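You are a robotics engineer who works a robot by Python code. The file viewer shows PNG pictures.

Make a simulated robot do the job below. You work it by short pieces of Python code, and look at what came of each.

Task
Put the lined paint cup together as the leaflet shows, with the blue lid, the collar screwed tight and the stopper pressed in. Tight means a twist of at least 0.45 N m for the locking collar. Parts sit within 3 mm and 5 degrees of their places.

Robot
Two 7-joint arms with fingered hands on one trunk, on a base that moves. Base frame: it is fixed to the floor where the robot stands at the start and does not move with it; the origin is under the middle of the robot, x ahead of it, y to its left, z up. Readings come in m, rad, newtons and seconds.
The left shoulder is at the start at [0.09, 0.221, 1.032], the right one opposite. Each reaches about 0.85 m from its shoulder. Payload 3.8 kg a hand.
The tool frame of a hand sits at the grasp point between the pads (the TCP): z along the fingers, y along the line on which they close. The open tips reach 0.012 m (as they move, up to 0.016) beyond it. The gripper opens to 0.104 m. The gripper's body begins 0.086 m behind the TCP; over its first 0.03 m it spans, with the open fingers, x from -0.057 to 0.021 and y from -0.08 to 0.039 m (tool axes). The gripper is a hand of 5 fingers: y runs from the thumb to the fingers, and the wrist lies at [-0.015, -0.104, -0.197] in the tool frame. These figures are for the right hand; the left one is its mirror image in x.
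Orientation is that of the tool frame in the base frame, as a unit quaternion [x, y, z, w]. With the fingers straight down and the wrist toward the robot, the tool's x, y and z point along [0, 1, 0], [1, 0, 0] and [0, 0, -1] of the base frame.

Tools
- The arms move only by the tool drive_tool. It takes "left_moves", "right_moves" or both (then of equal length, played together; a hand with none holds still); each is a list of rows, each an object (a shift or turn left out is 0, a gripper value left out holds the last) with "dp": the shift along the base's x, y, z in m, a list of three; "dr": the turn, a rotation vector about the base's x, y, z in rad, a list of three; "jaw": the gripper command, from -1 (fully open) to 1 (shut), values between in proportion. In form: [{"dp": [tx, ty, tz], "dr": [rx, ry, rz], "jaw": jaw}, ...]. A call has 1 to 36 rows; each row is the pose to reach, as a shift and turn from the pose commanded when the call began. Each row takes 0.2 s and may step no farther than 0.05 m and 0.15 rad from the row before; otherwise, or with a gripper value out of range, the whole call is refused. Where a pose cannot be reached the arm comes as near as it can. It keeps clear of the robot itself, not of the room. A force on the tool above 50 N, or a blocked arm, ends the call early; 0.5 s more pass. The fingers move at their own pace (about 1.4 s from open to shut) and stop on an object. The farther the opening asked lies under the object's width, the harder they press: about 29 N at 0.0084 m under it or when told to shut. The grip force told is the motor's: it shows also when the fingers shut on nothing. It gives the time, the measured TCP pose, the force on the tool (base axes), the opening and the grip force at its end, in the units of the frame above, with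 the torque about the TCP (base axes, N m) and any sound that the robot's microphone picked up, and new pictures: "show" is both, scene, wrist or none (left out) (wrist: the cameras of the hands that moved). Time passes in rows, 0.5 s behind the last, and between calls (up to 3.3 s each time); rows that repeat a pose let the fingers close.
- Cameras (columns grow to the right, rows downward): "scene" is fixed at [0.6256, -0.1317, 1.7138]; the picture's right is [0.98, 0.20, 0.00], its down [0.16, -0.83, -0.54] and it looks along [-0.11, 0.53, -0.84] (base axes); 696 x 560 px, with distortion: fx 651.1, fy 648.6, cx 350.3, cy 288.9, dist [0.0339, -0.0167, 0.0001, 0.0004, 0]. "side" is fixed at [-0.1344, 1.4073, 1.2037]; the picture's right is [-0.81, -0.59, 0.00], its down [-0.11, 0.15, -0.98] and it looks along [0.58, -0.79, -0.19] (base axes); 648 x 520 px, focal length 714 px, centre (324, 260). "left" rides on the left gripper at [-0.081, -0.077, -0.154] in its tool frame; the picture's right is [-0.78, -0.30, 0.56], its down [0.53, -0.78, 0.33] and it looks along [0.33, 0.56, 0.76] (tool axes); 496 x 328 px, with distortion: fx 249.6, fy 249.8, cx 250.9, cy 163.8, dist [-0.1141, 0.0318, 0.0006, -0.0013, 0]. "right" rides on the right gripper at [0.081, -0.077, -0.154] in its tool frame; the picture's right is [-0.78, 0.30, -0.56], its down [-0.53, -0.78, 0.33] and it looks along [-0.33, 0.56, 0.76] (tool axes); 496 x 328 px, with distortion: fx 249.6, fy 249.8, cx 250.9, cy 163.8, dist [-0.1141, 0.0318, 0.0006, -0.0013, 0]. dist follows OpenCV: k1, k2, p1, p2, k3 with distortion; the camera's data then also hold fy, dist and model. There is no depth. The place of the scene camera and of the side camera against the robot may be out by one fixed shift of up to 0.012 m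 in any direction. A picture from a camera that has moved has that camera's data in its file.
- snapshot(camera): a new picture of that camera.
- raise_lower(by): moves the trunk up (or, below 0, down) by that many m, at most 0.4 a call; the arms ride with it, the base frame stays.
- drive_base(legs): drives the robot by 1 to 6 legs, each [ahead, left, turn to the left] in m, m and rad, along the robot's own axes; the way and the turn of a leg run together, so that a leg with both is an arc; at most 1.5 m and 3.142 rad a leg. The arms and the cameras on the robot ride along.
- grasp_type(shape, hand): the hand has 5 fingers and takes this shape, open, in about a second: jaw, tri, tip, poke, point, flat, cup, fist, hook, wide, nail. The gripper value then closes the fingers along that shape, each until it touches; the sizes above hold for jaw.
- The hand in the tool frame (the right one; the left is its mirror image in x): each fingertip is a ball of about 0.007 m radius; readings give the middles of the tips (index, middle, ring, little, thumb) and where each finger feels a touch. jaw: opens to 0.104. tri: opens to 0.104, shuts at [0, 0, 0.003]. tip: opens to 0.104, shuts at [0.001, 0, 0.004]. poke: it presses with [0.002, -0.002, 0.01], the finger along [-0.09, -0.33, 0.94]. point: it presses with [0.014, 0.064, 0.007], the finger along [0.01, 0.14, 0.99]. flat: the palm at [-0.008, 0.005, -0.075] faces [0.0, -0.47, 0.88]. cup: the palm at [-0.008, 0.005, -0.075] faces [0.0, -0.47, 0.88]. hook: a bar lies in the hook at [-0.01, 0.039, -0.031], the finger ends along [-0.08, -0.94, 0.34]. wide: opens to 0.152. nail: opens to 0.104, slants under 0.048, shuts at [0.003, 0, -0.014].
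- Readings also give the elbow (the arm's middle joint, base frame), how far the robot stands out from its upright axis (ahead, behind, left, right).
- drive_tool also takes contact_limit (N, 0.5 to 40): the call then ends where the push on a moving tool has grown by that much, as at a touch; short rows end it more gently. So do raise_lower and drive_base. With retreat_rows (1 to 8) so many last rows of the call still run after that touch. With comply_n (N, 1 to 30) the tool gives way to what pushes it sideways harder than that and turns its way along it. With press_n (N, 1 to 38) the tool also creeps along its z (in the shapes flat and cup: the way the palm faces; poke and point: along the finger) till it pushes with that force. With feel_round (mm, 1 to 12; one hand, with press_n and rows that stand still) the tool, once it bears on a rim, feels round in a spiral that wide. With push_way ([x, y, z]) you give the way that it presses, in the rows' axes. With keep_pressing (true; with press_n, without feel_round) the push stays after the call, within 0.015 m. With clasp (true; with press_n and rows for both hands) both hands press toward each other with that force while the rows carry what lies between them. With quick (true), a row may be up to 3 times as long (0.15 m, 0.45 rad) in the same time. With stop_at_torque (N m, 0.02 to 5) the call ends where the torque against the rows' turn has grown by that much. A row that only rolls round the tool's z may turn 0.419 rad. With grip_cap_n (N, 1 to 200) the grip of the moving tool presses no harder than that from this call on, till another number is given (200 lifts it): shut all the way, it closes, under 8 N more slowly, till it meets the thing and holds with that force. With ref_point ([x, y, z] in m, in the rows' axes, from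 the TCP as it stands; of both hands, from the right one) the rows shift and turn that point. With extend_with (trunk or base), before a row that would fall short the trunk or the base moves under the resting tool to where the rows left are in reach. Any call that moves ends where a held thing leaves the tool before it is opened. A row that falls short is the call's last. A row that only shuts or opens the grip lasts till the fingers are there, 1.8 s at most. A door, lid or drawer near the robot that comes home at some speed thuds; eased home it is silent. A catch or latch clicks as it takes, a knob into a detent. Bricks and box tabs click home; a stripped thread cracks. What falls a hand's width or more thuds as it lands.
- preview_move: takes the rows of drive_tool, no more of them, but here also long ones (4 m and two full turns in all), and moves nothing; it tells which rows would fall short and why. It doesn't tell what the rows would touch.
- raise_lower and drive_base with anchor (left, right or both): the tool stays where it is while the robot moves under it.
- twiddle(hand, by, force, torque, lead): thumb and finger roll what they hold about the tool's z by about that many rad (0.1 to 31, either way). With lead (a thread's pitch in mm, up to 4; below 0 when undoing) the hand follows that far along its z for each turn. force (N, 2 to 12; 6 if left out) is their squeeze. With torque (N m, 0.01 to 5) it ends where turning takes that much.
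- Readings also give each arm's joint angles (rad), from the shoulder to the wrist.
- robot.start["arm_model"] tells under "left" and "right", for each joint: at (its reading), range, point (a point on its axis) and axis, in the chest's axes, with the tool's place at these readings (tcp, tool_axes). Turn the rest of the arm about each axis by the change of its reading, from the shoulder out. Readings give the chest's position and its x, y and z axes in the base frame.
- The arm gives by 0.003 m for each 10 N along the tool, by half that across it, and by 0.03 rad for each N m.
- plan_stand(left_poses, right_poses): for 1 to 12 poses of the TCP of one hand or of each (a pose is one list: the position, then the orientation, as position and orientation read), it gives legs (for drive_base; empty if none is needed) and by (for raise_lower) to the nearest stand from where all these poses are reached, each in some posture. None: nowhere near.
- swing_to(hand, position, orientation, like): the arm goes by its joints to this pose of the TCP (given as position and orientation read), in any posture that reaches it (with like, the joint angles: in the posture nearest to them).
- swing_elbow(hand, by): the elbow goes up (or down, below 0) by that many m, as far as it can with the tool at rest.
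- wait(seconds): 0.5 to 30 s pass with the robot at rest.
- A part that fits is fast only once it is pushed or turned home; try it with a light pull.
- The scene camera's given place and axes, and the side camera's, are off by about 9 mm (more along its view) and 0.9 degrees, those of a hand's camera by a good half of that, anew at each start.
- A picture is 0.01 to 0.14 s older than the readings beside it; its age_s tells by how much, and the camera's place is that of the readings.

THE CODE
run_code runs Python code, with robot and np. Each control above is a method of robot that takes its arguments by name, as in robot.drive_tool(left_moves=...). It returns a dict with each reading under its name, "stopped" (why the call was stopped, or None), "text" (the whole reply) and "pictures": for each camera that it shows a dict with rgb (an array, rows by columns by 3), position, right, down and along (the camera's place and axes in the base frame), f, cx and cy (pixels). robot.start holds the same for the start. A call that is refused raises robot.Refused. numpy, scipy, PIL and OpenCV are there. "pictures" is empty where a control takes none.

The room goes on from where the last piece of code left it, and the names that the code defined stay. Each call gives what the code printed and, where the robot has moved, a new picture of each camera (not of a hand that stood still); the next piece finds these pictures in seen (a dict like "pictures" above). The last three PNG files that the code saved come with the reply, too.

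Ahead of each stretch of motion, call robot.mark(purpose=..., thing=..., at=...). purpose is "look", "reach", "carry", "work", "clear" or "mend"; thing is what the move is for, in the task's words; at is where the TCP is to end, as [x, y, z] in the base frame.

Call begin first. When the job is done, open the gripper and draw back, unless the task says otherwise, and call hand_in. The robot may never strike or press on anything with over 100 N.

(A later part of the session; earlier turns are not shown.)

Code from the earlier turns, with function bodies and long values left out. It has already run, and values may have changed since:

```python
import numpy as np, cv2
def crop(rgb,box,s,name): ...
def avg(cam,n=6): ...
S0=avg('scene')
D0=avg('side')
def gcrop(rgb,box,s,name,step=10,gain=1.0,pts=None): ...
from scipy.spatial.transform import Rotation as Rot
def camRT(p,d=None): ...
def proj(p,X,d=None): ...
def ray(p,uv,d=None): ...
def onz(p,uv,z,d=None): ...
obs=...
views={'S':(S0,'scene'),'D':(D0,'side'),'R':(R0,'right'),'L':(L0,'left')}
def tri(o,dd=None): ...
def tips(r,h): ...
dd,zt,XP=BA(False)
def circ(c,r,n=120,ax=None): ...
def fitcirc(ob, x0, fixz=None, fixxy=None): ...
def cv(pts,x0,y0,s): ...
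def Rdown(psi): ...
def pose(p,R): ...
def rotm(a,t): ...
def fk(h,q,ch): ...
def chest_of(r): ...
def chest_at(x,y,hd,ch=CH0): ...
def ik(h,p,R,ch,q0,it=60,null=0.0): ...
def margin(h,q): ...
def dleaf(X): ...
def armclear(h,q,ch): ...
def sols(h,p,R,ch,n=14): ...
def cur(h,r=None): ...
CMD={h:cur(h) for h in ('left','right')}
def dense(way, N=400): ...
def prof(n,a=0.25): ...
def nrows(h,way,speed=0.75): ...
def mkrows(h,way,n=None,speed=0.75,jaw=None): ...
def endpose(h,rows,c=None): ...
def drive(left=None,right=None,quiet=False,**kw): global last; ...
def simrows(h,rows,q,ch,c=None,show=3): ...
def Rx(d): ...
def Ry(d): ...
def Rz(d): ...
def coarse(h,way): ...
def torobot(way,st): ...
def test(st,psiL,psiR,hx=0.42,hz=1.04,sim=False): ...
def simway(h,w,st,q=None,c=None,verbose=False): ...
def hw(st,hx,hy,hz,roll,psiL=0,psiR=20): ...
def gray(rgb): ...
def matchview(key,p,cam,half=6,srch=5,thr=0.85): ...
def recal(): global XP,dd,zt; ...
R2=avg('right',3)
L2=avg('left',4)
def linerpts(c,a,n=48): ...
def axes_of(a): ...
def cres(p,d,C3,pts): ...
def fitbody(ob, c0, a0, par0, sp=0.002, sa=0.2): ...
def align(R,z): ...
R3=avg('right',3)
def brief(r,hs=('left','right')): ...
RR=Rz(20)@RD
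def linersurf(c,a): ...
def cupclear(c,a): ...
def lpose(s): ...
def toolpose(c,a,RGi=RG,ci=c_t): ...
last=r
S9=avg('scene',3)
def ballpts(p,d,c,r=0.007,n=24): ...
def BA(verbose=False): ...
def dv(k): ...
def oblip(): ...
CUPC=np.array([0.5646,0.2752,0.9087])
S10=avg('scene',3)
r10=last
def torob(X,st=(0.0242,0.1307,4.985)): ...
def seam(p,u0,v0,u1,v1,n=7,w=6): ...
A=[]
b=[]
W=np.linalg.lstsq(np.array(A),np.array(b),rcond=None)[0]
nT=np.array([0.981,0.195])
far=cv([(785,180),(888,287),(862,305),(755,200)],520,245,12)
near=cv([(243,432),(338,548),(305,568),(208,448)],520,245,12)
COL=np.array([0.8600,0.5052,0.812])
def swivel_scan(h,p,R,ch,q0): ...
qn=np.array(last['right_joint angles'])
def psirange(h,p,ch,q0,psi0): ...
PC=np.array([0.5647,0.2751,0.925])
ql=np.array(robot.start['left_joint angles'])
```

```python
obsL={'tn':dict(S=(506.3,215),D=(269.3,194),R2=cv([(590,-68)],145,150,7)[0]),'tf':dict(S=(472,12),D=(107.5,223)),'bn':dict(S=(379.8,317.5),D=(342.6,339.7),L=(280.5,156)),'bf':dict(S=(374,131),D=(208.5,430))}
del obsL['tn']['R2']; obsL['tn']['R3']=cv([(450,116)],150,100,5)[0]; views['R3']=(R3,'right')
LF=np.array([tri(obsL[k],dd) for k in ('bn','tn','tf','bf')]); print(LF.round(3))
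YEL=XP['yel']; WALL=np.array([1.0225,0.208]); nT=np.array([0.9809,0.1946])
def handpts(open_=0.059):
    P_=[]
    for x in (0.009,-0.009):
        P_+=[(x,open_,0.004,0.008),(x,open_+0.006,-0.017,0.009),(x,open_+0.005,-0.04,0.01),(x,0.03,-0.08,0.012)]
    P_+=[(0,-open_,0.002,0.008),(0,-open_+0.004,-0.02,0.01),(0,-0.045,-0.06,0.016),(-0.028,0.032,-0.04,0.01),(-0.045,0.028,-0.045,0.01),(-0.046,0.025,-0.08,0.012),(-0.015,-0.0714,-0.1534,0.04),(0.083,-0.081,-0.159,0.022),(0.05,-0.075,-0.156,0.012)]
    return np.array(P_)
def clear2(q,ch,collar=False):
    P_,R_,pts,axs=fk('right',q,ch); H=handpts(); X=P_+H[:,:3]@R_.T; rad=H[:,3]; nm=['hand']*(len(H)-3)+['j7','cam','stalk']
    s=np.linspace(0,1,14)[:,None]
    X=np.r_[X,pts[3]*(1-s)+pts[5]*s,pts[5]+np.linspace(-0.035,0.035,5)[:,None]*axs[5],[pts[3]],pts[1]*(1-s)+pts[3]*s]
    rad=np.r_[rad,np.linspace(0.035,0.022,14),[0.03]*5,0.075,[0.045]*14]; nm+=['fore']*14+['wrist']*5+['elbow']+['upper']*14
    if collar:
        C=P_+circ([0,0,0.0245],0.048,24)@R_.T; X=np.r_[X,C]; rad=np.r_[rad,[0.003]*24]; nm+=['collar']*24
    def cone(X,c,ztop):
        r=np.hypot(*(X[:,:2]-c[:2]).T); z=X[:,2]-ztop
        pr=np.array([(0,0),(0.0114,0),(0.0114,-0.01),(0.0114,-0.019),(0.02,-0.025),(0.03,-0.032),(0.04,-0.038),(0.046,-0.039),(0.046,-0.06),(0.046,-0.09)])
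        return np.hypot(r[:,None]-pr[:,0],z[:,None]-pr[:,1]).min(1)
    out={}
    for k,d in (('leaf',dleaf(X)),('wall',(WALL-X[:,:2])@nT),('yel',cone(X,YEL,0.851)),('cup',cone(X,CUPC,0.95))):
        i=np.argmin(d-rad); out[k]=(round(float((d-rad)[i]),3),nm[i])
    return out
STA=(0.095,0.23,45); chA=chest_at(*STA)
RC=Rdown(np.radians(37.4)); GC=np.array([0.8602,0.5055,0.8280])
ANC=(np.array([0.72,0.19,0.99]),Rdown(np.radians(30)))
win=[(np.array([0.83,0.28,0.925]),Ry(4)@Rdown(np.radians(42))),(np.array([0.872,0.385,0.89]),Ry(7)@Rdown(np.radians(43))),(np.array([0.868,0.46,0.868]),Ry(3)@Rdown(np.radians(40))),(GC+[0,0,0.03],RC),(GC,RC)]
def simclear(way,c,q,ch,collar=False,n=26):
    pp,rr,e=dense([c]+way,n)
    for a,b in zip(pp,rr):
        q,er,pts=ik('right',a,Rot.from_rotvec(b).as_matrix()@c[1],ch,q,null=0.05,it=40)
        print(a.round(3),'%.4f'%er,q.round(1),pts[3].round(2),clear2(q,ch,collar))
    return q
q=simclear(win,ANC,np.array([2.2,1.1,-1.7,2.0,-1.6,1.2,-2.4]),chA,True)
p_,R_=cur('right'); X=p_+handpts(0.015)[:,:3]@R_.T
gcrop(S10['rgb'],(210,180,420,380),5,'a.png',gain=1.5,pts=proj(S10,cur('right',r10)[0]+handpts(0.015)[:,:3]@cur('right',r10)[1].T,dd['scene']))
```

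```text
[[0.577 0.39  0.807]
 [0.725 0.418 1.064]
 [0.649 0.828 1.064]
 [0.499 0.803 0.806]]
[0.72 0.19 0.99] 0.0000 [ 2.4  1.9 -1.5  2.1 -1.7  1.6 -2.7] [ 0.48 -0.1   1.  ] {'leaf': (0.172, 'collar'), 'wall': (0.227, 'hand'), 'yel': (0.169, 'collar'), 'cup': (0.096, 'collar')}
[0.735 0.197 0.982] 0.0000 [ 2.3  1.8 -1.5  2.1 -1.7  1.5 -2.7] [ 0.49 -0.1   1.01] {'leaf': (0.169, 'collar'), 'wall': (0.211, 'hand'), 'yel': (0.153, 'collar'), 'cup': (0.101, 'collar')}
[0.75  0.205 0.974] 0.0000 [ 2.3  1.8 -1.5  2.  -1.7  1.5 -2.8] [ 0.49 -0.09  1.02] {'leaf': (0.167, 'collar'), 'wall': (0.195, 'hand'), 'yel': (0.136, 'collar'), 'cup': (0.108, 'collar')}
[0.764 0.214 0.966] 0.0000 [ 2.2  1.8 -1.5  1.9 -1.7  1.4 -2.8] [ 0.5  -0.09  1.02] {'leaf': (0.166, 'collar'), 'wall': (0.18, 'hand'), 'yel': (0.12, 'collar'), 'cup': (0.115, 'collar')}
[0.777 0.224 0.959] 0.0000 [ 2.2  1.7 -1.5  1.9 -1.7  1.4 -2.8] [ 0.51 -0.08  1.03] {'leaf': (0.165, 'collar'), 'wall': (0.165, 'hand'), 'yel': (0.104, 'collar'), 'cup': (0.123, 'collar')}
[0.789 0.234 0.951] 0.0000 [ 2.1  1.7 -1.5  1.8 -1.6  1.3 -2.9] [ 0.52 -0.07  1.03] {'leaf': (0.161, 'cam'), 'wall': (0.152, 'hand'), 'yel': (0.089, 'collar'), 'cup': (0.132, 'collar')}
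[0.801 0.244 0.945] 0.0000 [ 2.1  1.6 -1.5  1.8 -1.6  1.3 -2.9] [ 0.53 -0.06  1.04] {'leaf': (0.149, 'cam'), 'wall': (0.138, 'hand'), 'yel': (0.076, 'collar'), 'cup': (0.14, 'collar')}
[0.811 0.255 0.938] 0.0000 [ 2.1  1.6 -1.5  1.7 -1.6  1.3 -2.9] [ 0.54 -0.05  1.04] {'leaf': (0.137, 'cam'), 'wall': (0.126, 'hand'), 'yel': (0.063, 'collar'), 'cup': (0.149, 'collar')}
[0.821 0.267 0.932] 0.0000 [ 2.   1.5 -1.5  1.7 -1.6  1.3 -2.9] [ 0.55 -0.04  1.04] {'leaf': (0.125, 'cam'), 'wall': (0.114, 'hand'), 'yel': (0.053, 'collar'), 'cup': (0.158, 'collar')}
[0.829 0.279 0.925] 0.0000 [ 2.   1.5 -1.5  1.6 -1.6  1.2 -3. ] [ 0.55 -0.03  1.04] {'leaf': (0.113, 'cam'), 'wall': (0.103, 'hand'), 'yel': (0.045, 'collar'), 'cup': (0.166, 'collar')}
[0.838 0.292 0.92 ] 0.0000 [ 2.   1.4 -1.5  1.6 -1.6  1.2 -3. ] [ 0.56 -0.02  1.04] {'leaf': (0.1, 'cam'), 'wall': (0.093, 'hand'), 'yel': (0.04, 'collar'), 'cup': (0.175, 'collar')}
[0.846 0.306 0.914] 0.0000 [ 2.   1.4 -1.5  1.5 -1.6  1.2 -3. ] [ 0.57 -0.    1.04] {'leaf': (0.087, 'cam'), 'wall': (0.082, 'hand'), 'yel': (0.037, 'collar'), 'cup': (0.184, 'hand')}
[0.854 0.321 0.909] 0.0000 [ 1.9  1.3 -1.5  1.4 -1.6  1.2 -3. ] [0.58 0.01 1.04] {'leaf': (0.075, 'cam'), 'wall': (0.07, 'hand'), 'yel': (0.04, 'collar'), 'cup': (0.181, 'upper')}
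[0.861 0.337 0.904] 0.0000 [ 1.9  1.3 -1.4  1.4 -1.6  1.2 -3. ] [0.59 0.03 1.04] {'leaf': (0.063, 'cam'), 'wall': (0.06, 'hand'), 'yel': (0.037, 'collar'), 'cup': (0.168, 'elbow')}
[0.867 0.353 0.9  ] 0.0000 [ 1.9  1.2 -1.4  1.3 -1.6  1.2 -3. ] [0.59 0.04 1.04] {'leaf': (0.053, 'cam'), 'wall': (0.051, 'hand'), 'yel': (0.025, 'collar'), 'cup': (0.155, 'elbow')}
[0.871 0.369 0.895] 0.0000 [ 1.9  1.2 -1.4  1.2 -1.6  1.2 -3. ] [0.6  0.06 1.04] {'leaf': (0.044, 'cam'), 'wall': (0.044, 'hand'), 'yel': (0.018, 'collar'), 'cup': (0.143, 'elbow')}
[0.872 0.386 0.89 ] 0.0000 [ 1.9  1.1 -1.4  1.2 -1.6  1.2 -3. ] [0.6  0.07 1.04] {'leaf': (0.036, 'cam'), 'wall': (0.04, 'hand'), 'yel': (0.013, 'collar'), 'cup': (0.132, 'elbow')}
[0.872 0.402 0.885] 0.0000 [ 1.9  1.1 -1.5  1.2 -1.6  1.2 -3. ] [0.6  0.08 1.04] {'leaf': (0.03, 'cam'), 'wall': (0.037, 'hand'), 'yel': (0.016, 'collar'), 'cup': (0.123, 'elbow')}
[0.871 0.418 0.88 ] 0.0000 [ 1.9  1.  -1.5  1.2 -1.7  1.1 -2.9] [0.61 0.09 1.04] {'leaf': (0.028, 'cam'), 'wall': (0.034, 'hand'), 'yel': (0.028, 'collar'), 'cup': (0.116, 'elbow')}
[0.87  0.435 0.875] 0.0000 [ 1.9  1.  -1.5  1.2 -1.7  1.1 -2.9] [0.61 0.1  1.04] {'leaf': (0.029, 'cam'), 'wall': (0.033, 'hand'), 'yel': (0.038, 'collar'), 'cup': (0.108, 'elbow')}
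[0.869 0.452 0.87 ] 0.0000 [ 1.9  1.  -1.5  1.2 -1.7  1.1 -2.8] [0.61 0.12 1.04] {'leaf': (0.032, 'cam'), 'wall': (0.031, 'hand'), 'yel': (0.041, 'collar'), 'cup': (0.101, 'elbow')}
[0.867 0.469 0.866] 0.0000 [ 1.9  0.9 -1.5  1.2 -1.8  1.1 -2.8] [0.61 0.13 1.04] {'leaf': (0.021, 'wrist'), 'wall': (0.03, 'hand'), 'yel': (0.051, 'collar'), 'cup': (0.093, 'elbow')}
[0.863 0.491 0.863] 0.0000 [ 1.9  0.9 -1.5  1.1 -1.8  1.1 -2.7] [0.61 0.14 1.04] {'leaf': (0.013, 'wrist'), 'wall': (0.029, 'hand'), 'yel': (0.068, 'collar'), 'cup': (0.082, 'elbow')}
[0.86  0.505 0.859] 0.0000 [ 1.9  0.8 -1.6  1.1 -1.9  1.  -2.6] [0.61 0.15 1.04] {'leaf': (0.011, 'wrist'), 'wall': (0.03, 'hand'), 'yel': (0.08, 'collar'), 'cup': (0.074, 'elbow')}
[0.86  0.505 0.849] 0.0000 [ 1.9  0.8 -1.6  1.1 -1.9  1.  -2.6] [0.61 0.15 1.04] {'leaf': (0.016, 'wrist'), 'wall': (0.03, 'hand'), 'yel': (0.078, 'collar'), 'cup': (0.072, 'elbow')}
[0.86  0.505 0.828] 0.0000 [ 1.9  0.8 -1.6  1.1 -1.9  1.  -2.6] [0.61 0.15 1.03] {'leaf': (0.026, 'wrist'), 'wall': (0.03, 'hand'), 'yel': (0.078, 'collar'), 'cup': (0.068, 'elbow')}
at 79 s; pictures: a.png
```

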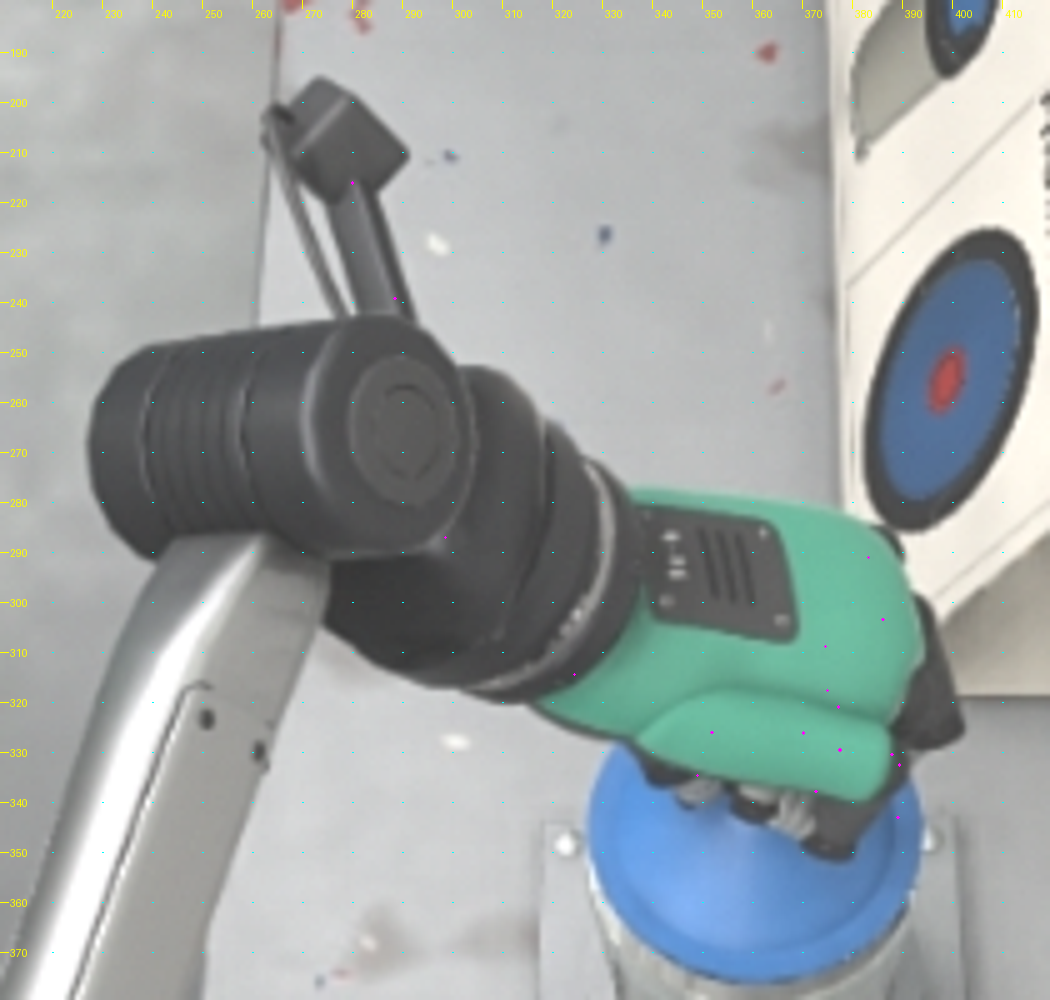

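```python
def handpts(open_=0.059):
    P_=[]
    for x in (0.009,-0.009):
        P_+=[(x,open_,0.004,0.008),(x,open_+0.006,-0.017,0.009),(x,open_+0.005,-0.04,0.01),(x,0.03,-0.08,0.012)]
    P_+=[(0,-open_,0.002,0.008),(0,-open_+0.004,-0.02,0.01),(0,-0.045,-0.06,0.016),(-0.028,0.032,-0.04,0.01),(-0.045,0.028,-0.045,0.01),(-0.046,0.025,-0.08,0.012),(-0.015,-0.0714,-0.1534,0.04),(0.086,-0.085,-0.165,0.022),(0.05,-0.075,-0.156,0.012)]
    return np.array(P_)
def Rt(psi,t): return Rdown(np.radians(psi))@Ry(t)
print(Rt(37.4,9)@[-0.015,-0.104,-0.197],Rt(37.4,0)@[-0.015,-0.104,-0.197])
RC=Rt(37.4,9); GC=np.array([0.8602,0.5055,0.8285])
ANC=(np.array([0.72,0.19,0.99]),Rt(22,0))
win=[(np.array([0.825,0.28,0.925]),Ry(3)@Rt(27,5)),(np.array([0.868,0.385,0.892]),Ry(6)@Rt(30,8)),(np.array([0.866,0.46,0.868]),Ry(3)@Rt(35,9)),(GC+[0,0,0.028],RC),(GC,RC)]
for STA in [(0.095,0.23,45),(0.095,0.22,40)]:
    chA=chest_at(*STA); print(STA)
    q=simclear(win,ANC,np.array([2.2,1.1,-1.7,2.0,-1.6,1.2,-2.4]),chA,True,n=16)
```

```text
[-0.05490279 -0.09941854  0.19222809] [-0.07350848 -0.07508331  0.197     ]
(0.095, 0.23, 45)
[0.72 0.19 0.99] 0.0000 [ 2.4  1.9 -1.5  2.1 -1.8  1.6 -2.5] [ 0.49 -0.1   1.01] {'leaf': (0.173, 'collar'), 'wall': (0.226, 'hand'), 'yel': (0.169, 'collar'), 'cup': (0.097, 'collar')}
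[0.744 0.203 0.976] 0.0000 [ 2.3  1.8 -1.5  2.1 -1.8  1.5 -2.5] [ 0.49 -0.09  1.02] {'leaf': (0.167, 'collar'), 'wall': (0.199, 'hand'), 'yel': (0.141, 'collar'), 'cup': (0.104, 'collar')}
[0.766 0.218 0.963] 0.0000 [ 2.3  1.8 -1.5  2.  -1.8  1.4 -2.6] [ 0.5  -0.09  1.02] {'leaf': (0.163, 'collar'), 'wall': (0.174, 'hand'), 'yel': (0.115, 'collar'), 'cup': (0.115, 'collar')}
[0.786 0.235 0.951] 0.0000 [ 2.2  1.7 -1.5  1.9 -1.8  1.4 -2.6] [ 0.52 -0.07  1.03] {'leaf': (0.144, 'cam'), 'wall': (0.151, 'hand'), 'yel': (0.09, 'collar'), 'cup': (0.128, 'collar')}
[0.804 0.253 0.939] 0.0000 [ 2.1  1.6 -1.5  1.8 -1.8  1.3 -2.6] [ 0.53 -0.06  1.04] {'leaf': (0.124, 'cam'), 'wall': (0.129, 'hand'), 'yel': (0.068, 'collar'), 'cup': (0.141, 'hand')}
[0.82  0.272 0.929] 0.0000 [ 2.1  1.6 -1.5  1.7 -1.7  1.3 -2.6] [ 0.54 -0.04  1.04] {'leaf': (0.105, 'cam'), 'wall': (0.11, 'hand'), 'yel': (0.052, 'collar'), 'cup': (0.151, 'hand')}
[0.833 0.293 0.92 ] 0.0000 [ 2.1  1.5 -1.5  1.6 -1.7  1.2 -2.6] [ 0.56 -0.03  1.04] {'leaf': (0.087, 'cam'), 'wall': (0.092, 'hand'), 'yel': (0.042, 'collar'), 'cup': (0.163, 'hand')}
[0.847 0.317 0.911] 0.0000 [ 2.   1.4 -1.5  1.5 -1.7  1.2 -2.6] [ 0.57 -0.    1.05] {'leaf': (0.07, 'cam'), 'wall': (0.073, 'hand'), 'yel': (0.043, 'collar'), 'cup': (0.177, 'hand')}
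[0.859 0.343 0.904] 0.0000 [ 2.   1.3 -1.5  1.4 -1.7  1.2 -2.7] [0.58 0.02 1.05] {'leaf': (0.056, 'cam'), 'wall': (0.055, 'hand'), 'yel': (0.03, 'collar'), 'cup': (0.175, 'elbow')}
[0.867 0.37  0.897] 0.0000 [ 2.   1.2 -1.5  1.3 -1.6  1.1 -2.7] [0.59 0.05 1.05] {'leaf': (0.046, 'cam'), 'wall': (0.042, 'hand'), 'yel': (0.015, 'collar'), 'cup': (0.156, 'elbow')}
[0.868 0.397 0.888] 0.0000 [ 1.9  1.1 -1.5  1.3 -1.6  1.1 -2.7] [0.6  0.07 1.05] {'leaf': (0.037, 'cam'), 'wall': (0.036, 'hand'), 'yel': (0.012, 'collar'), 'cup': (0.14, 'elbow')}
[0.867 0.423 0.879] 0.0000 [ 1.9  1.1 -1.5  1.2 -1.6  1.1 -2.7] [0.6  0.08 1.04] {'leaf': (0.033, 'cam'), 'wall': (0.032, 'hand'), 'yel': (0.034, 'collar'), 'cup': (0.125, 'elbow')}
[0.866 0.451 0.871] 0.0000 [ 1.9  1.  -1.5  1.2 -1.6  1.  -2.7] [0.61 0.1  1.04] {'leaf': (0.033, 'cam'), 'wall': (0.029, 'hand'), 'yel': (0.039, 'collar'), 'cup': (0.11, 'elbow')}
[0.864 0.482 0.864] 0.0000 [ 1.9  0.9 -1.5  1.1 -1.7  1.  -2.7] [0.61 0.13 1.04] {'leaf': (0.031, 'wrist'), 'wall': (0.027, 'hand'), 'yel': (0.062, 'collar'), 'cup': (0.093, 'elbow')}
[0.86  0.505 0.857] 0.0000 [ 1.9  0.9 -1.5  1.1 -1.7  1.  -2.7] [0.61 0.14 1.04] {'leaf': (0.024, 'wrist'), 'wall': (0.027, 'hand'), 'yel': (0.082, 'collar'), 'cup': (0.08, 'elbow')}
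[0.86  0.505 0.828] 0.0000 [ 1.8  0.9 -1.5  1.1 -1.7  0.9 -2.7] [0.61 0.14 1.03] {'leaf': (0.038, 'wrist'), 'wall': (0.027, 'hand'), 'yel': (0.081, 'collar'), 'cup': (0.074, 'elbow')}
(0.095, 0.22, 40)
[0.72 0.19 0.99] 0.0000 [ 2.4  1.7 -1.6  2.1 -1.8  1.6 -2.5] [ 0.49 -0.12  1.03] {'leaf': (0.173, 'collar'), 'wall': (0.226, 'hand'), 'yel': (0.169, 'collar'), 'cup': (0.097, 'collar')}
[0.744 0.203 0.976] 0.0000 [ 2.3  1.6 -1.6  2.  -1.8  1.5 -2.5] [ 0.5  -0.11  1.04] {'leaf': (0.167, 'collar'), 'wall': (0.199, 'hand'), 'yel': (0.141, 'collar'), 'cup': (0.104, 'collar')}
[0.766 0.218 0.963] 0.0000 [ 2.2  1.6 -1.6  1.9 -1.8  1.4 -2.5] [ 0.51 -0.1   1.04] {'leaf': (0.163, 'collar'), 'wall': (0.174, 'hand'), 'yel': (0.115, 'collar'), 'cup': (0.115, 'collar')}
[0.786 0.235 0.951] 0.0000 [ 2.2  1.5 -1.6  1.8 -1.8  1.3 -2.5] [ 0.52 -0.09  1.05] {'leaf': (0.144, 'cam'), 'wall': (0.151, 'hand'), 'yel': (0.09, 'collar'), 'cup': (0.128, 'collar')}
[0.804 0.253 0.939] 0.0000 [ 2.1  1.5 -1.6  1.8 -1.7  1.3 -2.5] [ 0.54 -0.07  1.05] {'leaf': (0.124, 'cam'), 'wall': (0.129, 'hand'), 'yel': (0.068, 'collar'), 'cup': (0.141, 'hand')}
[0.82  0.272 0.929] 0.0000 [ 2.1  1.4 -1.6  1.7 -1.7  1.2 -2.6] [ 0.55 -0.05  1.05] {'leaf': (0.105, 'cam'), 'wall': (0.11, 'hand'), 'yel': (0.052, 'collar'), 'cup': (0.151, 'hand')}
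[0.833 0.293 0.92 ] 0.0000 [ 2.1  1.3 -1.6  1.6 -1.7  1.2 -2.6] [ 0.56 -0.03  1.05] {'leaf': (0.087, 'cam'), 'wall': (0.092, 'hand'), 'yel': (0.042, 'collar'), 'cup': (0.163, 'hand')}
[0.847 0.317 0.911] 0.0000 [ 2.   1.2 -1.6  1.4 -1.7  1.2 -2.6] [ 0.57 -0.01  1.06] {'leaf': (0.07, 'cam'), 'wall': (0.073, 'hand'), 'yel': (0.043, 'collar'), 'cup': (0.177, 'hand')}
[0.859 0.343 0.904] 0.0000 [ 2.   1.1 -1.6  1.3 -1.6  1.1 -2.6] [0.58 0.02 1.05] {'leaf': (0.056, 'cam'), 'wall': (0.055, 'hand'), 'yel': (0.03, 'collar'), 'cup': (0.18, 'elbow')}
[0.867 0.37  0.897] 0.0000 [ 2.   1.  -1.6  1.2 -1.6  1.1 -2.7] [0.59 0.05 1.05] {'leaf': (0.046, 'cam'), 'wall': (0.042, 'hand'), 'yel': (0.015, 'collar'), 'cup': (0.158, 'elbow')}
[0.868 0.397 0.888] 0.0000 [ 1.9  0.9 -1.5  1.2 -1.6  1.1 -2.7] [0.6  0.07 1.05] {'leaf': (0.037, 'cam'), 'wall': (0.036, 'hand'), 'yel': (0.012, 'collar'), 'cup': (0.141, 'elbow')}
[0.867 0.423 0.879] 0.0000 [ 1.9  0.9 -1.5  1.1 -1.6  1.1 -2.7] [0.6  0.09 1.05] {'leaf': (0.033, 'cam'), 'wall': (0.032, 'hand'), 'yel': (0.034, 'collar'), 'cup': (0.124, 'elbow')}
[0.866 0.451 0.871] 0.0000 [ 1.9  0.8 -1.5  1.  -1.6  1.  -2.7] [0.6  0.11 1.04] {'leaf': (0.033, 'cam'), 'wall': (0.029, 'hand'), 'yel': (0.039, 'collar'), 'cup': (0.106, 'elbow')}
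[0.864 0.482 0.864] 0.0000 [ 1.9  0.7 -1.5  1.  -1.6  1.  -2.7] [0.6  0.13 1.04] {'leaf': (0.031, 'wrist'), 'wall': (0.027, 'hand'), 'yel': (0.062, 'collar'), 'cup': (0.087, 'elbow')}
[0.86  0.505 0.857] 0.0000 [ 1.9  0.7 -1.5  0.9 -1.7  1.  -2.7] [0.6  0.15 1.04] {'leaf': (0.025, 'wrist'), 'wall': (0.027, 'hand'), 'yel': (0.082, 'collar'), 'cup': (0.071, 'elbow')}
[0.86  0.505 0.828] 0.0000 [ 1.8  0.7 -1.6  0.9 -1.7  0.9 -2.7] [0.6  0.15 1.03] {'leaf': (0.038, 'wrist'), 'wall': (0.027, 'hand'), 'yel': (0.081, 'collar'), 'cup': (0.065, 'elbow')}
at 79 s; pictures: none, as the robot has not moved
```

```python
CMD['right']=cur('right'); p0,R0_=CMD['right']
ANC=(np.array([0.73,0.19,0.975]),Rt(22,0))
robot.mark(purpose='clear',thing='blue lid',at=ANC[0].tolist())
mv=mkrows('right',[(p0+[0,0,0.035],RR),(np.array([0.63,0.245,0.99]),RR),ANC],speed=0.6,jaw=lambda s:-0.1-0.9*min(1,s*1.5))
rows=[{'dp':[0,0,0.002],'jaw':0.0},{'dp':[0,0,0.003],'jaw':-0.05}]+[dict(x,dp=[x['dp'][0],x['dp'][1],max(x['dp'][2],0.003)]) for x in mv]
r=drive(right=rows,quiet=True); brief(r,('right',))
def leg_to(x,y,hd):
    x0,y0,h0=last['robot x, y, heading']; th=np.radians(hd)-h0
    d=rotm([0,0,1],-h0-th/2)@np.array([x-x0,y-y0,0]); k=(th/2)/np.sin(th/2) if abs(th)>1e-6 else 1
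    return [float(d[0]*k),float(d[1]*k),float(th)]
if not r['stopped']:
    robot.mark(purpose='reach',thing='locking collar',at=ANC[0].tolist())
    lg=leg_to(0.095,0.23,43); print(lg)
    r=robot.drive_base(legs=[lg],anchor='right'); last=r; brief(r); print(r['robot x, y, heading'],r['chest position'],r['stands out'])
```

```text
stopped None clock 82.3
right {'position': [0.7296, 0.1896, 0.9634], 'orientation': [0.561, 0.827, -0.009, -0.006], 'force': [0.2, 0.4, 0.1], 'wrist_torque': [0.0, 0.02, 0.0], 'gripper_width': 0.0957, 'grip_force': 0.1, 'shape': 'tri', 'fingertips': [[0.0092, 0.0584, 0.0038], [-0.0086, 0.0585, 0.0045], [-0.0256, -0.0067, -0.0547], [-0.0364, -0.008, -0.0622], [-0.0005, -0.0593, 0.0008]], 'joint angles': [2.033, 0.23, -1.442, 1.031, -1.824, 1.26, -2.602], 'elbow': [0.422, -0.0969, 1.0858]}
>> right joints allow a turn about the tool's z of: [1.047, -0.175]
[0.10701181271812255, 0.06308285694506448, 0.6634915783575618]
stopped None clock 88.2
left {'position': [0.2442, 0.7567, 1.1094], 'orientation': [0.284, 0.649, -0.285, 0.646], 'force': [-0.3, 0.2, -0.3], 'wrist_torque': [0.01, 0.01, 0.05], 'gripper_width': 0.0971, 'grip_force': 0.1, 'shape': 'tri', 'fingertips': [[-0.0085, 0.0585, 0.003], [0.0087, 0.059, 0.0037], [0.0252, -0.0066, -0.0553], [0.036, -0.0083, -0.0618], [-0.0002, -0.0588, 0.0021]], 'joint angles': [0.414, 0.85, 0.634, 2.014, 2.056, -1.203, 0.97], 'elbow': [-0.1057, 0.6582, 0.8562]}
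right {'position': [0.7298, 0.1822, 0.9624], 'orientation': [0.565, 0.825, -0.005, -0.003], 'force': [0.0, 0.3, 0.3], 'wrist_torque': [-0.01, 0.02, -0.01], 'gripper_width': 0.0957, 'grip_force': 0.1, 'shape': 'tri', 'fingertips': [[0.0092, 0.0589, 0.0025], [-0.0086, 0.0585, 0.0045], [-0.0256, -0.0067, -0.0547], [-0.0364, -0.008, -0.0622], [-0.0005, -0.0593, 0.0008]], 'joint angles': [2.053, 1.831, -1.307, 2.128, -1.758, 1.471, -2.505], 'elbow': [0.4693, -0.1173, 1.0267]}
[0.095, 0.228, 0.745] [0.1355, 0.2658, 1.0402] [0.539, 0.337, 0.547, 0.573]
at 88 s; pictures: scene, right, left, side
```

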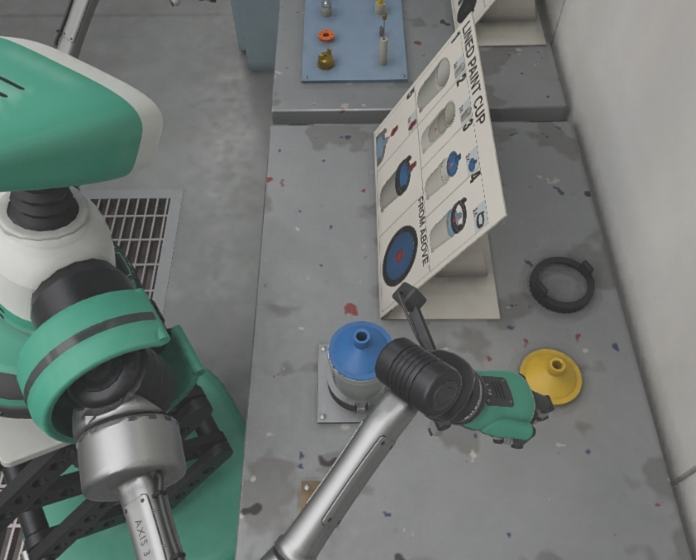

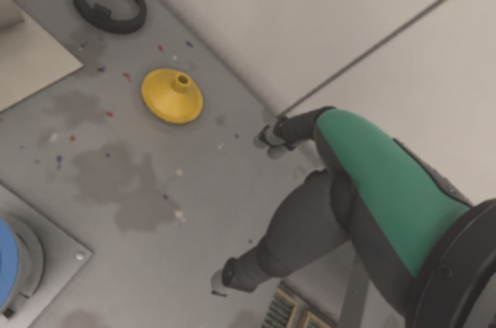

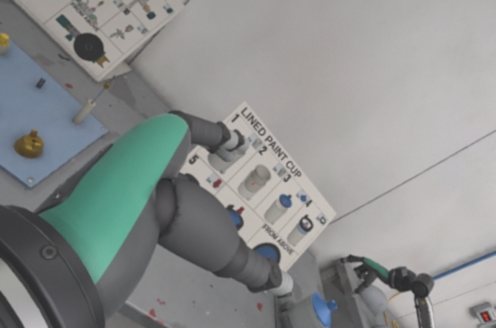

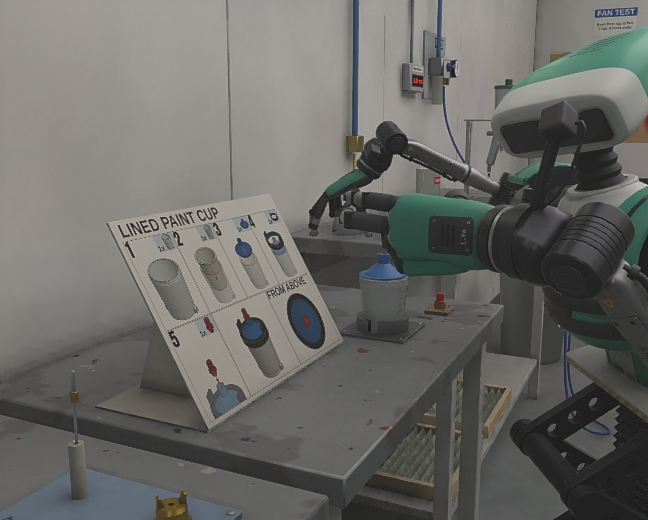

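```python
for h in CMD: CMD[h]=cur(h)
RC=Rt(37.4,10); GC=np.array([0.8602,0.5055,0.8285])
win=[(np.array([0.825,0.28,0.925]),Ry(3)@Rt(27,5)),(np.array([0.866,0.385,0.892]),Ry(6)@Rt(30,8)),(np.array([0.865,0.46,0.868]),Ry(3)@Rt(35,10)),(GC+[0,0,0.028],RC),(GC,RC)]
pv=robot.preview_move(right_moves=coarse('right',win))['text']; print(pv)
print((GC+np.array(last['right_fingertips'])@RC.T).round(3))
if pv.startswith('every row'):
    robot.mark(purpose='reach',thing='locking collar',at=GC.tolist())
    r=drive(right=mkrows('right',win[:2],speed=0.55,jaw=-1),quiet=True); brief(r,('right',)); print(CMD['right'][0],np.degrees(Rot.from_matrix(cur('right')[1]@CMD['right'][1].T).as_rotvec()).round(2))
    print(clear2(np.array(r['right_joint angles']),chest_of(r)))
```

```text
every row is in reach
right fingertips at the last pose, as now bent (base frame): [[0.901, 0.548, 0.829], [0.911, 0.535, 0.825], [0.875, 0.473, 0.88], [0.882, 0.463, 0.885], [0.813, 0.469, 0.829]]
[[0.901 0.549 0.828]
 [0.911 0.535 0.823]
 [0.876 0.474 0.878]
 [0.882 0.464 0.883]
 [0.813 0.469 0.828]]
stopped None clock 93.4
right {'position': [0.8661, 0.3827, 0.8931], 'orientation': [0.5, 0.86, 0.011, -0.105], 'force': [-0.2, 0.7, -0.4], 'wrist_torque': [0.01, 0.0, 0.01], 'gripper_width': 0.0957, 'grip_force': 0.1, 'shape': 'tri', 'fingertips': [[0.0092, 0.0589, 0.0025], [-0.0086, 0.0585, 0.0045], [-0.0256, -0.0067, -0.0547], [-0.0364, -0.008, -0.0622], [-0.0005, -0.0593, 0.0008]], 'joint angles': [1.864, 1.084, -1.396, 1.267, -1.689, 1.162, -2.672], 'elbow': [0.5971, 0.0616, 1.0362]}
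>> right joints allow a turn about the tool's z of: [1.571, -0.175]
[0.866 0.385 0.892] [ 0.19 -0.19 -0.01]
{'leaf': (0.038, 'cam'), 'wall': (0.042, 'hand'), 'yel': (0.044, 'hand'), 'cup': (0.141, 'elbow')}
at 93 s; pictures: scene, right, side
```

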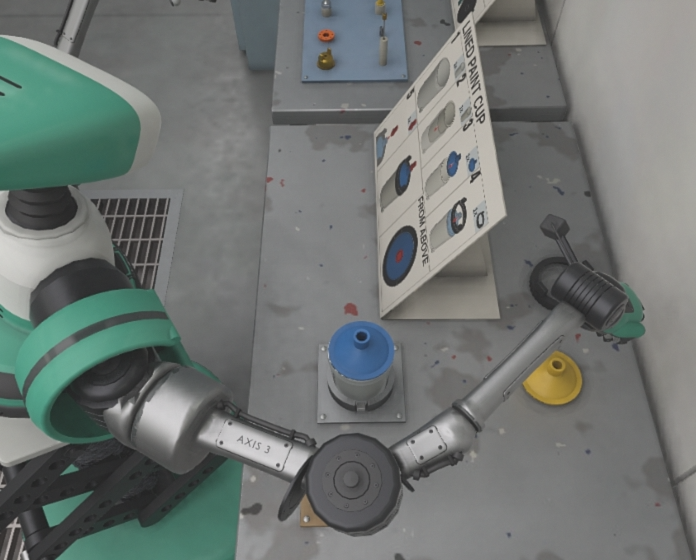

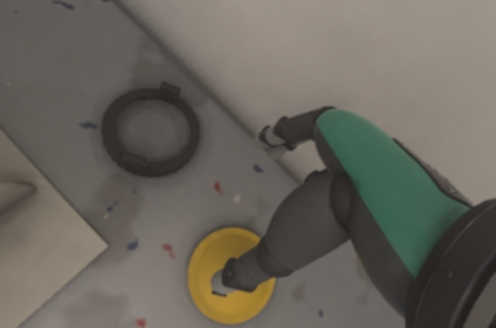

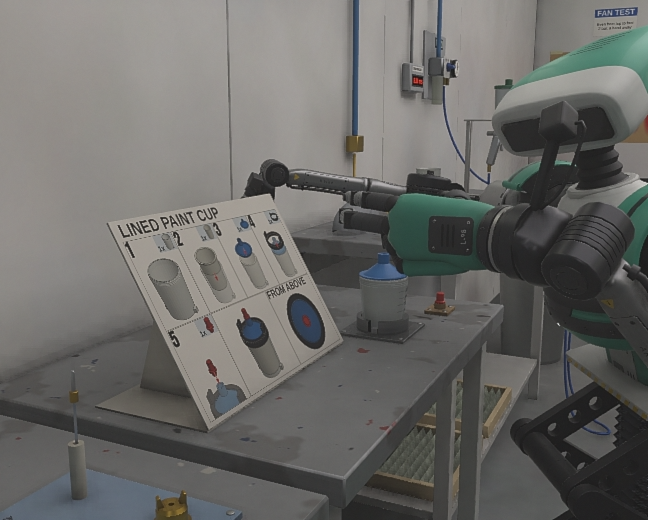

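```python
R12=avg('right',4); matchview('R12',R12,'right'); obs['leafc']['R12']=(107.5,245.2); recal()
def collarpts(c,ang,ax=np.eye(3),ht=0.015,hl=0.032):
    e=ax@np.array([np.cos(ang),np.sin(ang),0]); t=ax@np.array([-np.sin(ang),np.cos(ang),0]); z=ax[:,2]
    L=[c+sg*r_*e+w*t+z*hl for sg in (1,-1) for r_ in (0.0423,0.0478) for w in (-0.0105,0,0.0105)]
    return np.r_[circ(c,0.0513,36,ax),circ(c+z*ht,0.0511,36,ax),circ(c+z*ht,0.039,36,ax),L]
X=collarpts(np.array([0.8602,0.5055,0.8006]),np.radians(37.4))
gcrop(R12['rgb'],(90,70,215,190),9,'a.png',gain=2.8,pts=proj(R12,X,dv('R12')))
gcrop(R12['rgb'],(90,70,215,190),9,'b.png',gain=3.2)
```

```text
R12 7 matches; mean off [ 0.22 -0.36] sd [0.23 0.2 ]
cost 46.5 n 591 {'R': [-0.0, -0.3, 0.1, 0.7, -0.5, -0.4], 'L': [-0.0, 0.5, -0.6, -1.5, 0.0, -0.1], 'R1': [-0.0, -0.2, 0.0, 1.4, -0.2, -0.9], 'L1': [-0.1, -0.5, 0.6, 1.3, -0.4, -0.2], 'R4': [0.1, -0.2, 0.4, 0.2, 0.8, 0.9], 'R2': [0.1, 0.2, 0.2, 0.1, 0.8, 0.2], 'R8': [-0.2, 0.7, -0.1, -1.3, -0.8, -0.8], 'R6': [0.0, 0.4, -0.0, -1.5, -0.0, -0.8], 'L5': [0.1, 0.1, -0.1, -0.1, 0.7, 0.4], 'R9': [0.1, -0.8, 0.2, 1.2, 0.9, 1.2], 'R10': [0.3, -0.4, -0.6, -0.2, 0.5, 1.4], 'R3': [0.0, -0.0, -0.0, -0.0, 0.0, 0.0], 'R12': [-0.1, 0.1, -0.0, 0.1, -0.5, -1.1]}
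known res [('S', [0.3, -0.2]), ('S', [0.2, -0.5]), ('S', [0.9, -0.2]), ('D', [-0.2, 0.3]), ('D', [0.3, 0.3]), ('D', [-0.2, -0.1]), ('D', [-0.1, -0.1]), ('R9', [-0.6, -0.1]), ('R9', [0.1, 0.2]), ('R9', [0.0, 0.6]), ('D9', [0.7, -0.2])]
zt 0.8005 {'scene': ([6.6, -2.0, 0.7], [-0.35, 0.05, 1.02]), 'side': ([-1.7, 3.1, 4.9], [-0.32, -0.3, -0.27]), 'right': ([0.6, 4.4, -0.1], [-0.14, 0.12, -0.15]), 'left': ([-1.1, 2.8, -2.1], [-0.14, 0.14, 0.06])}
plate [0.5636 0.2755 0.8068] stop [0.5395 0.0879 0.8411] blue [0.7403 0.1557 0.8498]
at 96 s; pictures: a.png, b.png
```

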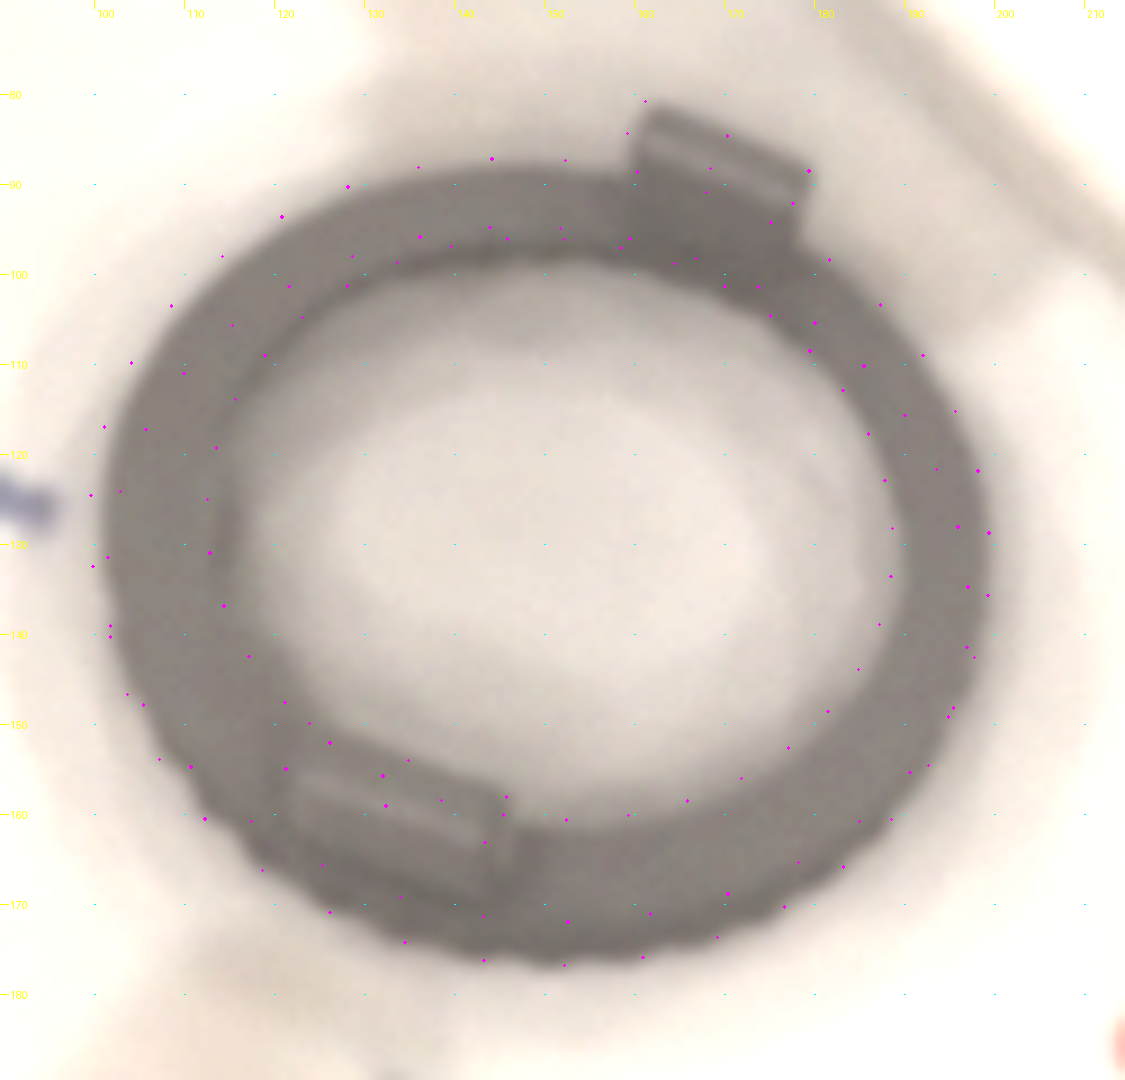

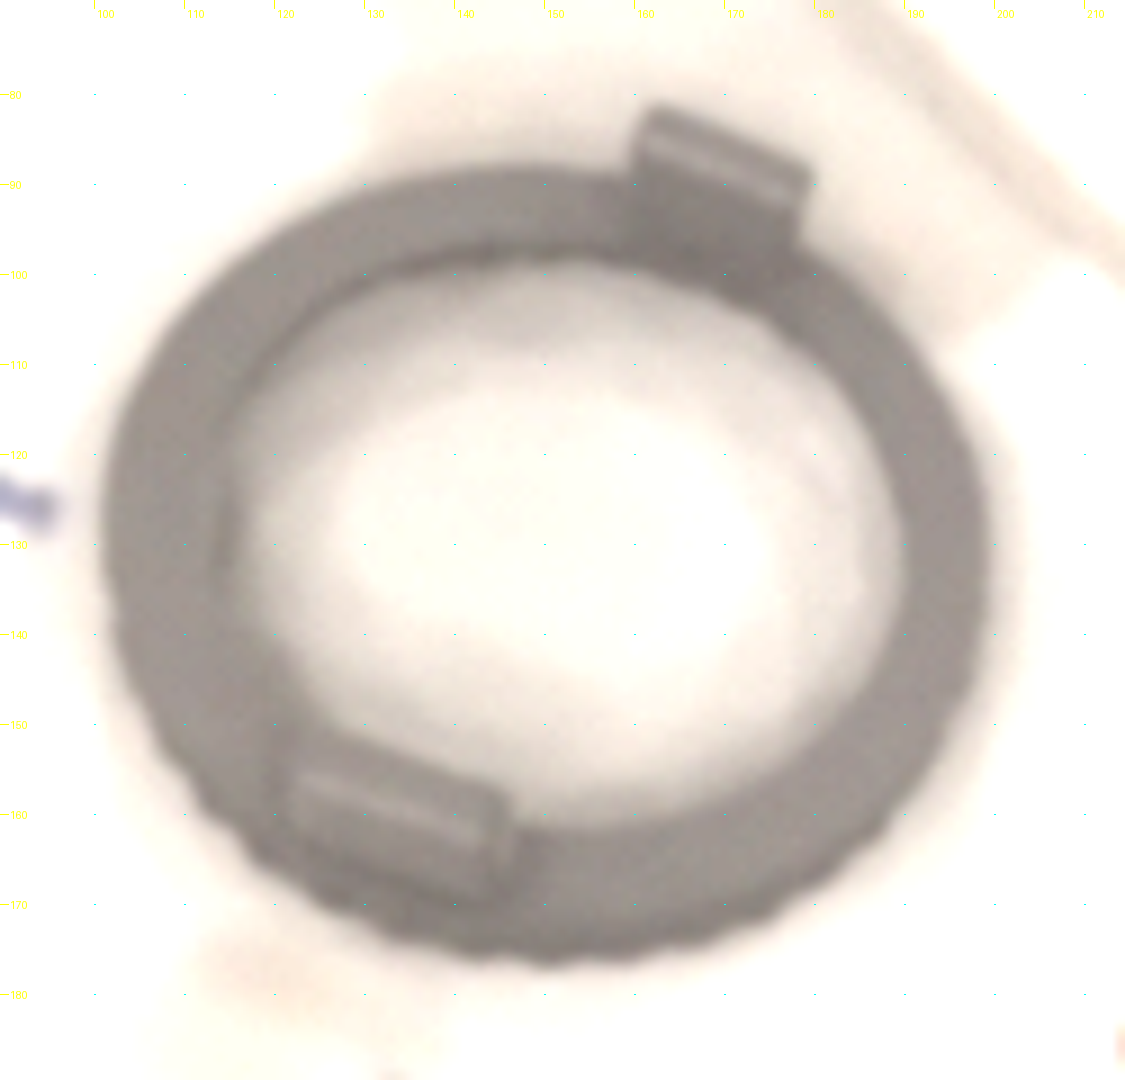

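```python
CC=np.array([0.8603,0.5048,0.8005])
GC=np.array([CC[0],CC[1],0.8275])-Rdown(np.radians(37.4))@np.array([0.0005,0.0005,0])
CMD['right']=(CMD['right'][0]*0.3+cur('right')[0]*0.7,CMD['right'][1])
robot.mark(purpose='reach',thing='locking collar',at=GC.tolist())
r=drive(right=mkrows('right',[win[2],(GC+[0,0,0.026],RC)],speed=0.45,jaw=-1),quiet=True); brief(r,('right',)); print(CMD['right'][0],np.degrees(Rot.from_matrix(cur('right')[1]@CMD['right'][1].T).as_rotvec()).round(2))
print(clear2(np.array(r['right_joint angles']),chest_of(r)))
R13=avg('right',4); matchview('R13',R13,'right')
X=np.r_[collarpts(CC,np.radians(37.4),hl=0.031)]
gcrop(R13['rgb'],(160,135,300,310),6.5,'a.png',gain=2.8,pts=proj(R13,X,dd['right']))
```

```text
stopped None clock 97.6
right {'position': [0.86, 0.506, 0.8548], 'orientation': [0.441, 0.893, 0.04, -0.079], 'force': [0.0, 0.2, 0.2], 'wrist_torque': [0.02, 0.01, 0.02], 'gripper_width': 0.0957, 'grip_force': 0.0, 'shape': 'tri', 'fingertips': [[0.0092, 0.0589, 0.0025], [-0.0086, 0.0585, 0.0045], [-0.0256, -0.0067, -0.0547], [-0.0364, -0.008, -0.0622], [-0.0005, -0.0593, 0.0008]], 'joint angles': [1.829, 0.791, -1.457, 1.054, -1.719, 0.976, -2.716], 'elbow': [0.6056, 0.1422, 1.0254]}
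>> right joints allow a turn about the tool's z of: [1.222, -0.175]
[0.86020648 0.5040991  0.8535    ] [0.19 0.02 0.03]
{'leaf': (0.028, 'wrist'), 'wall': (0.026, 'hand'), 'yel': (0.095, 'hand'), 'cup': (0.072, 'elbow')}
R13 4 matches; mean off [-0.01 -1.  ] sd [0.45 0.62]
at 98 s; pictures: scene, right, side, a.png
```

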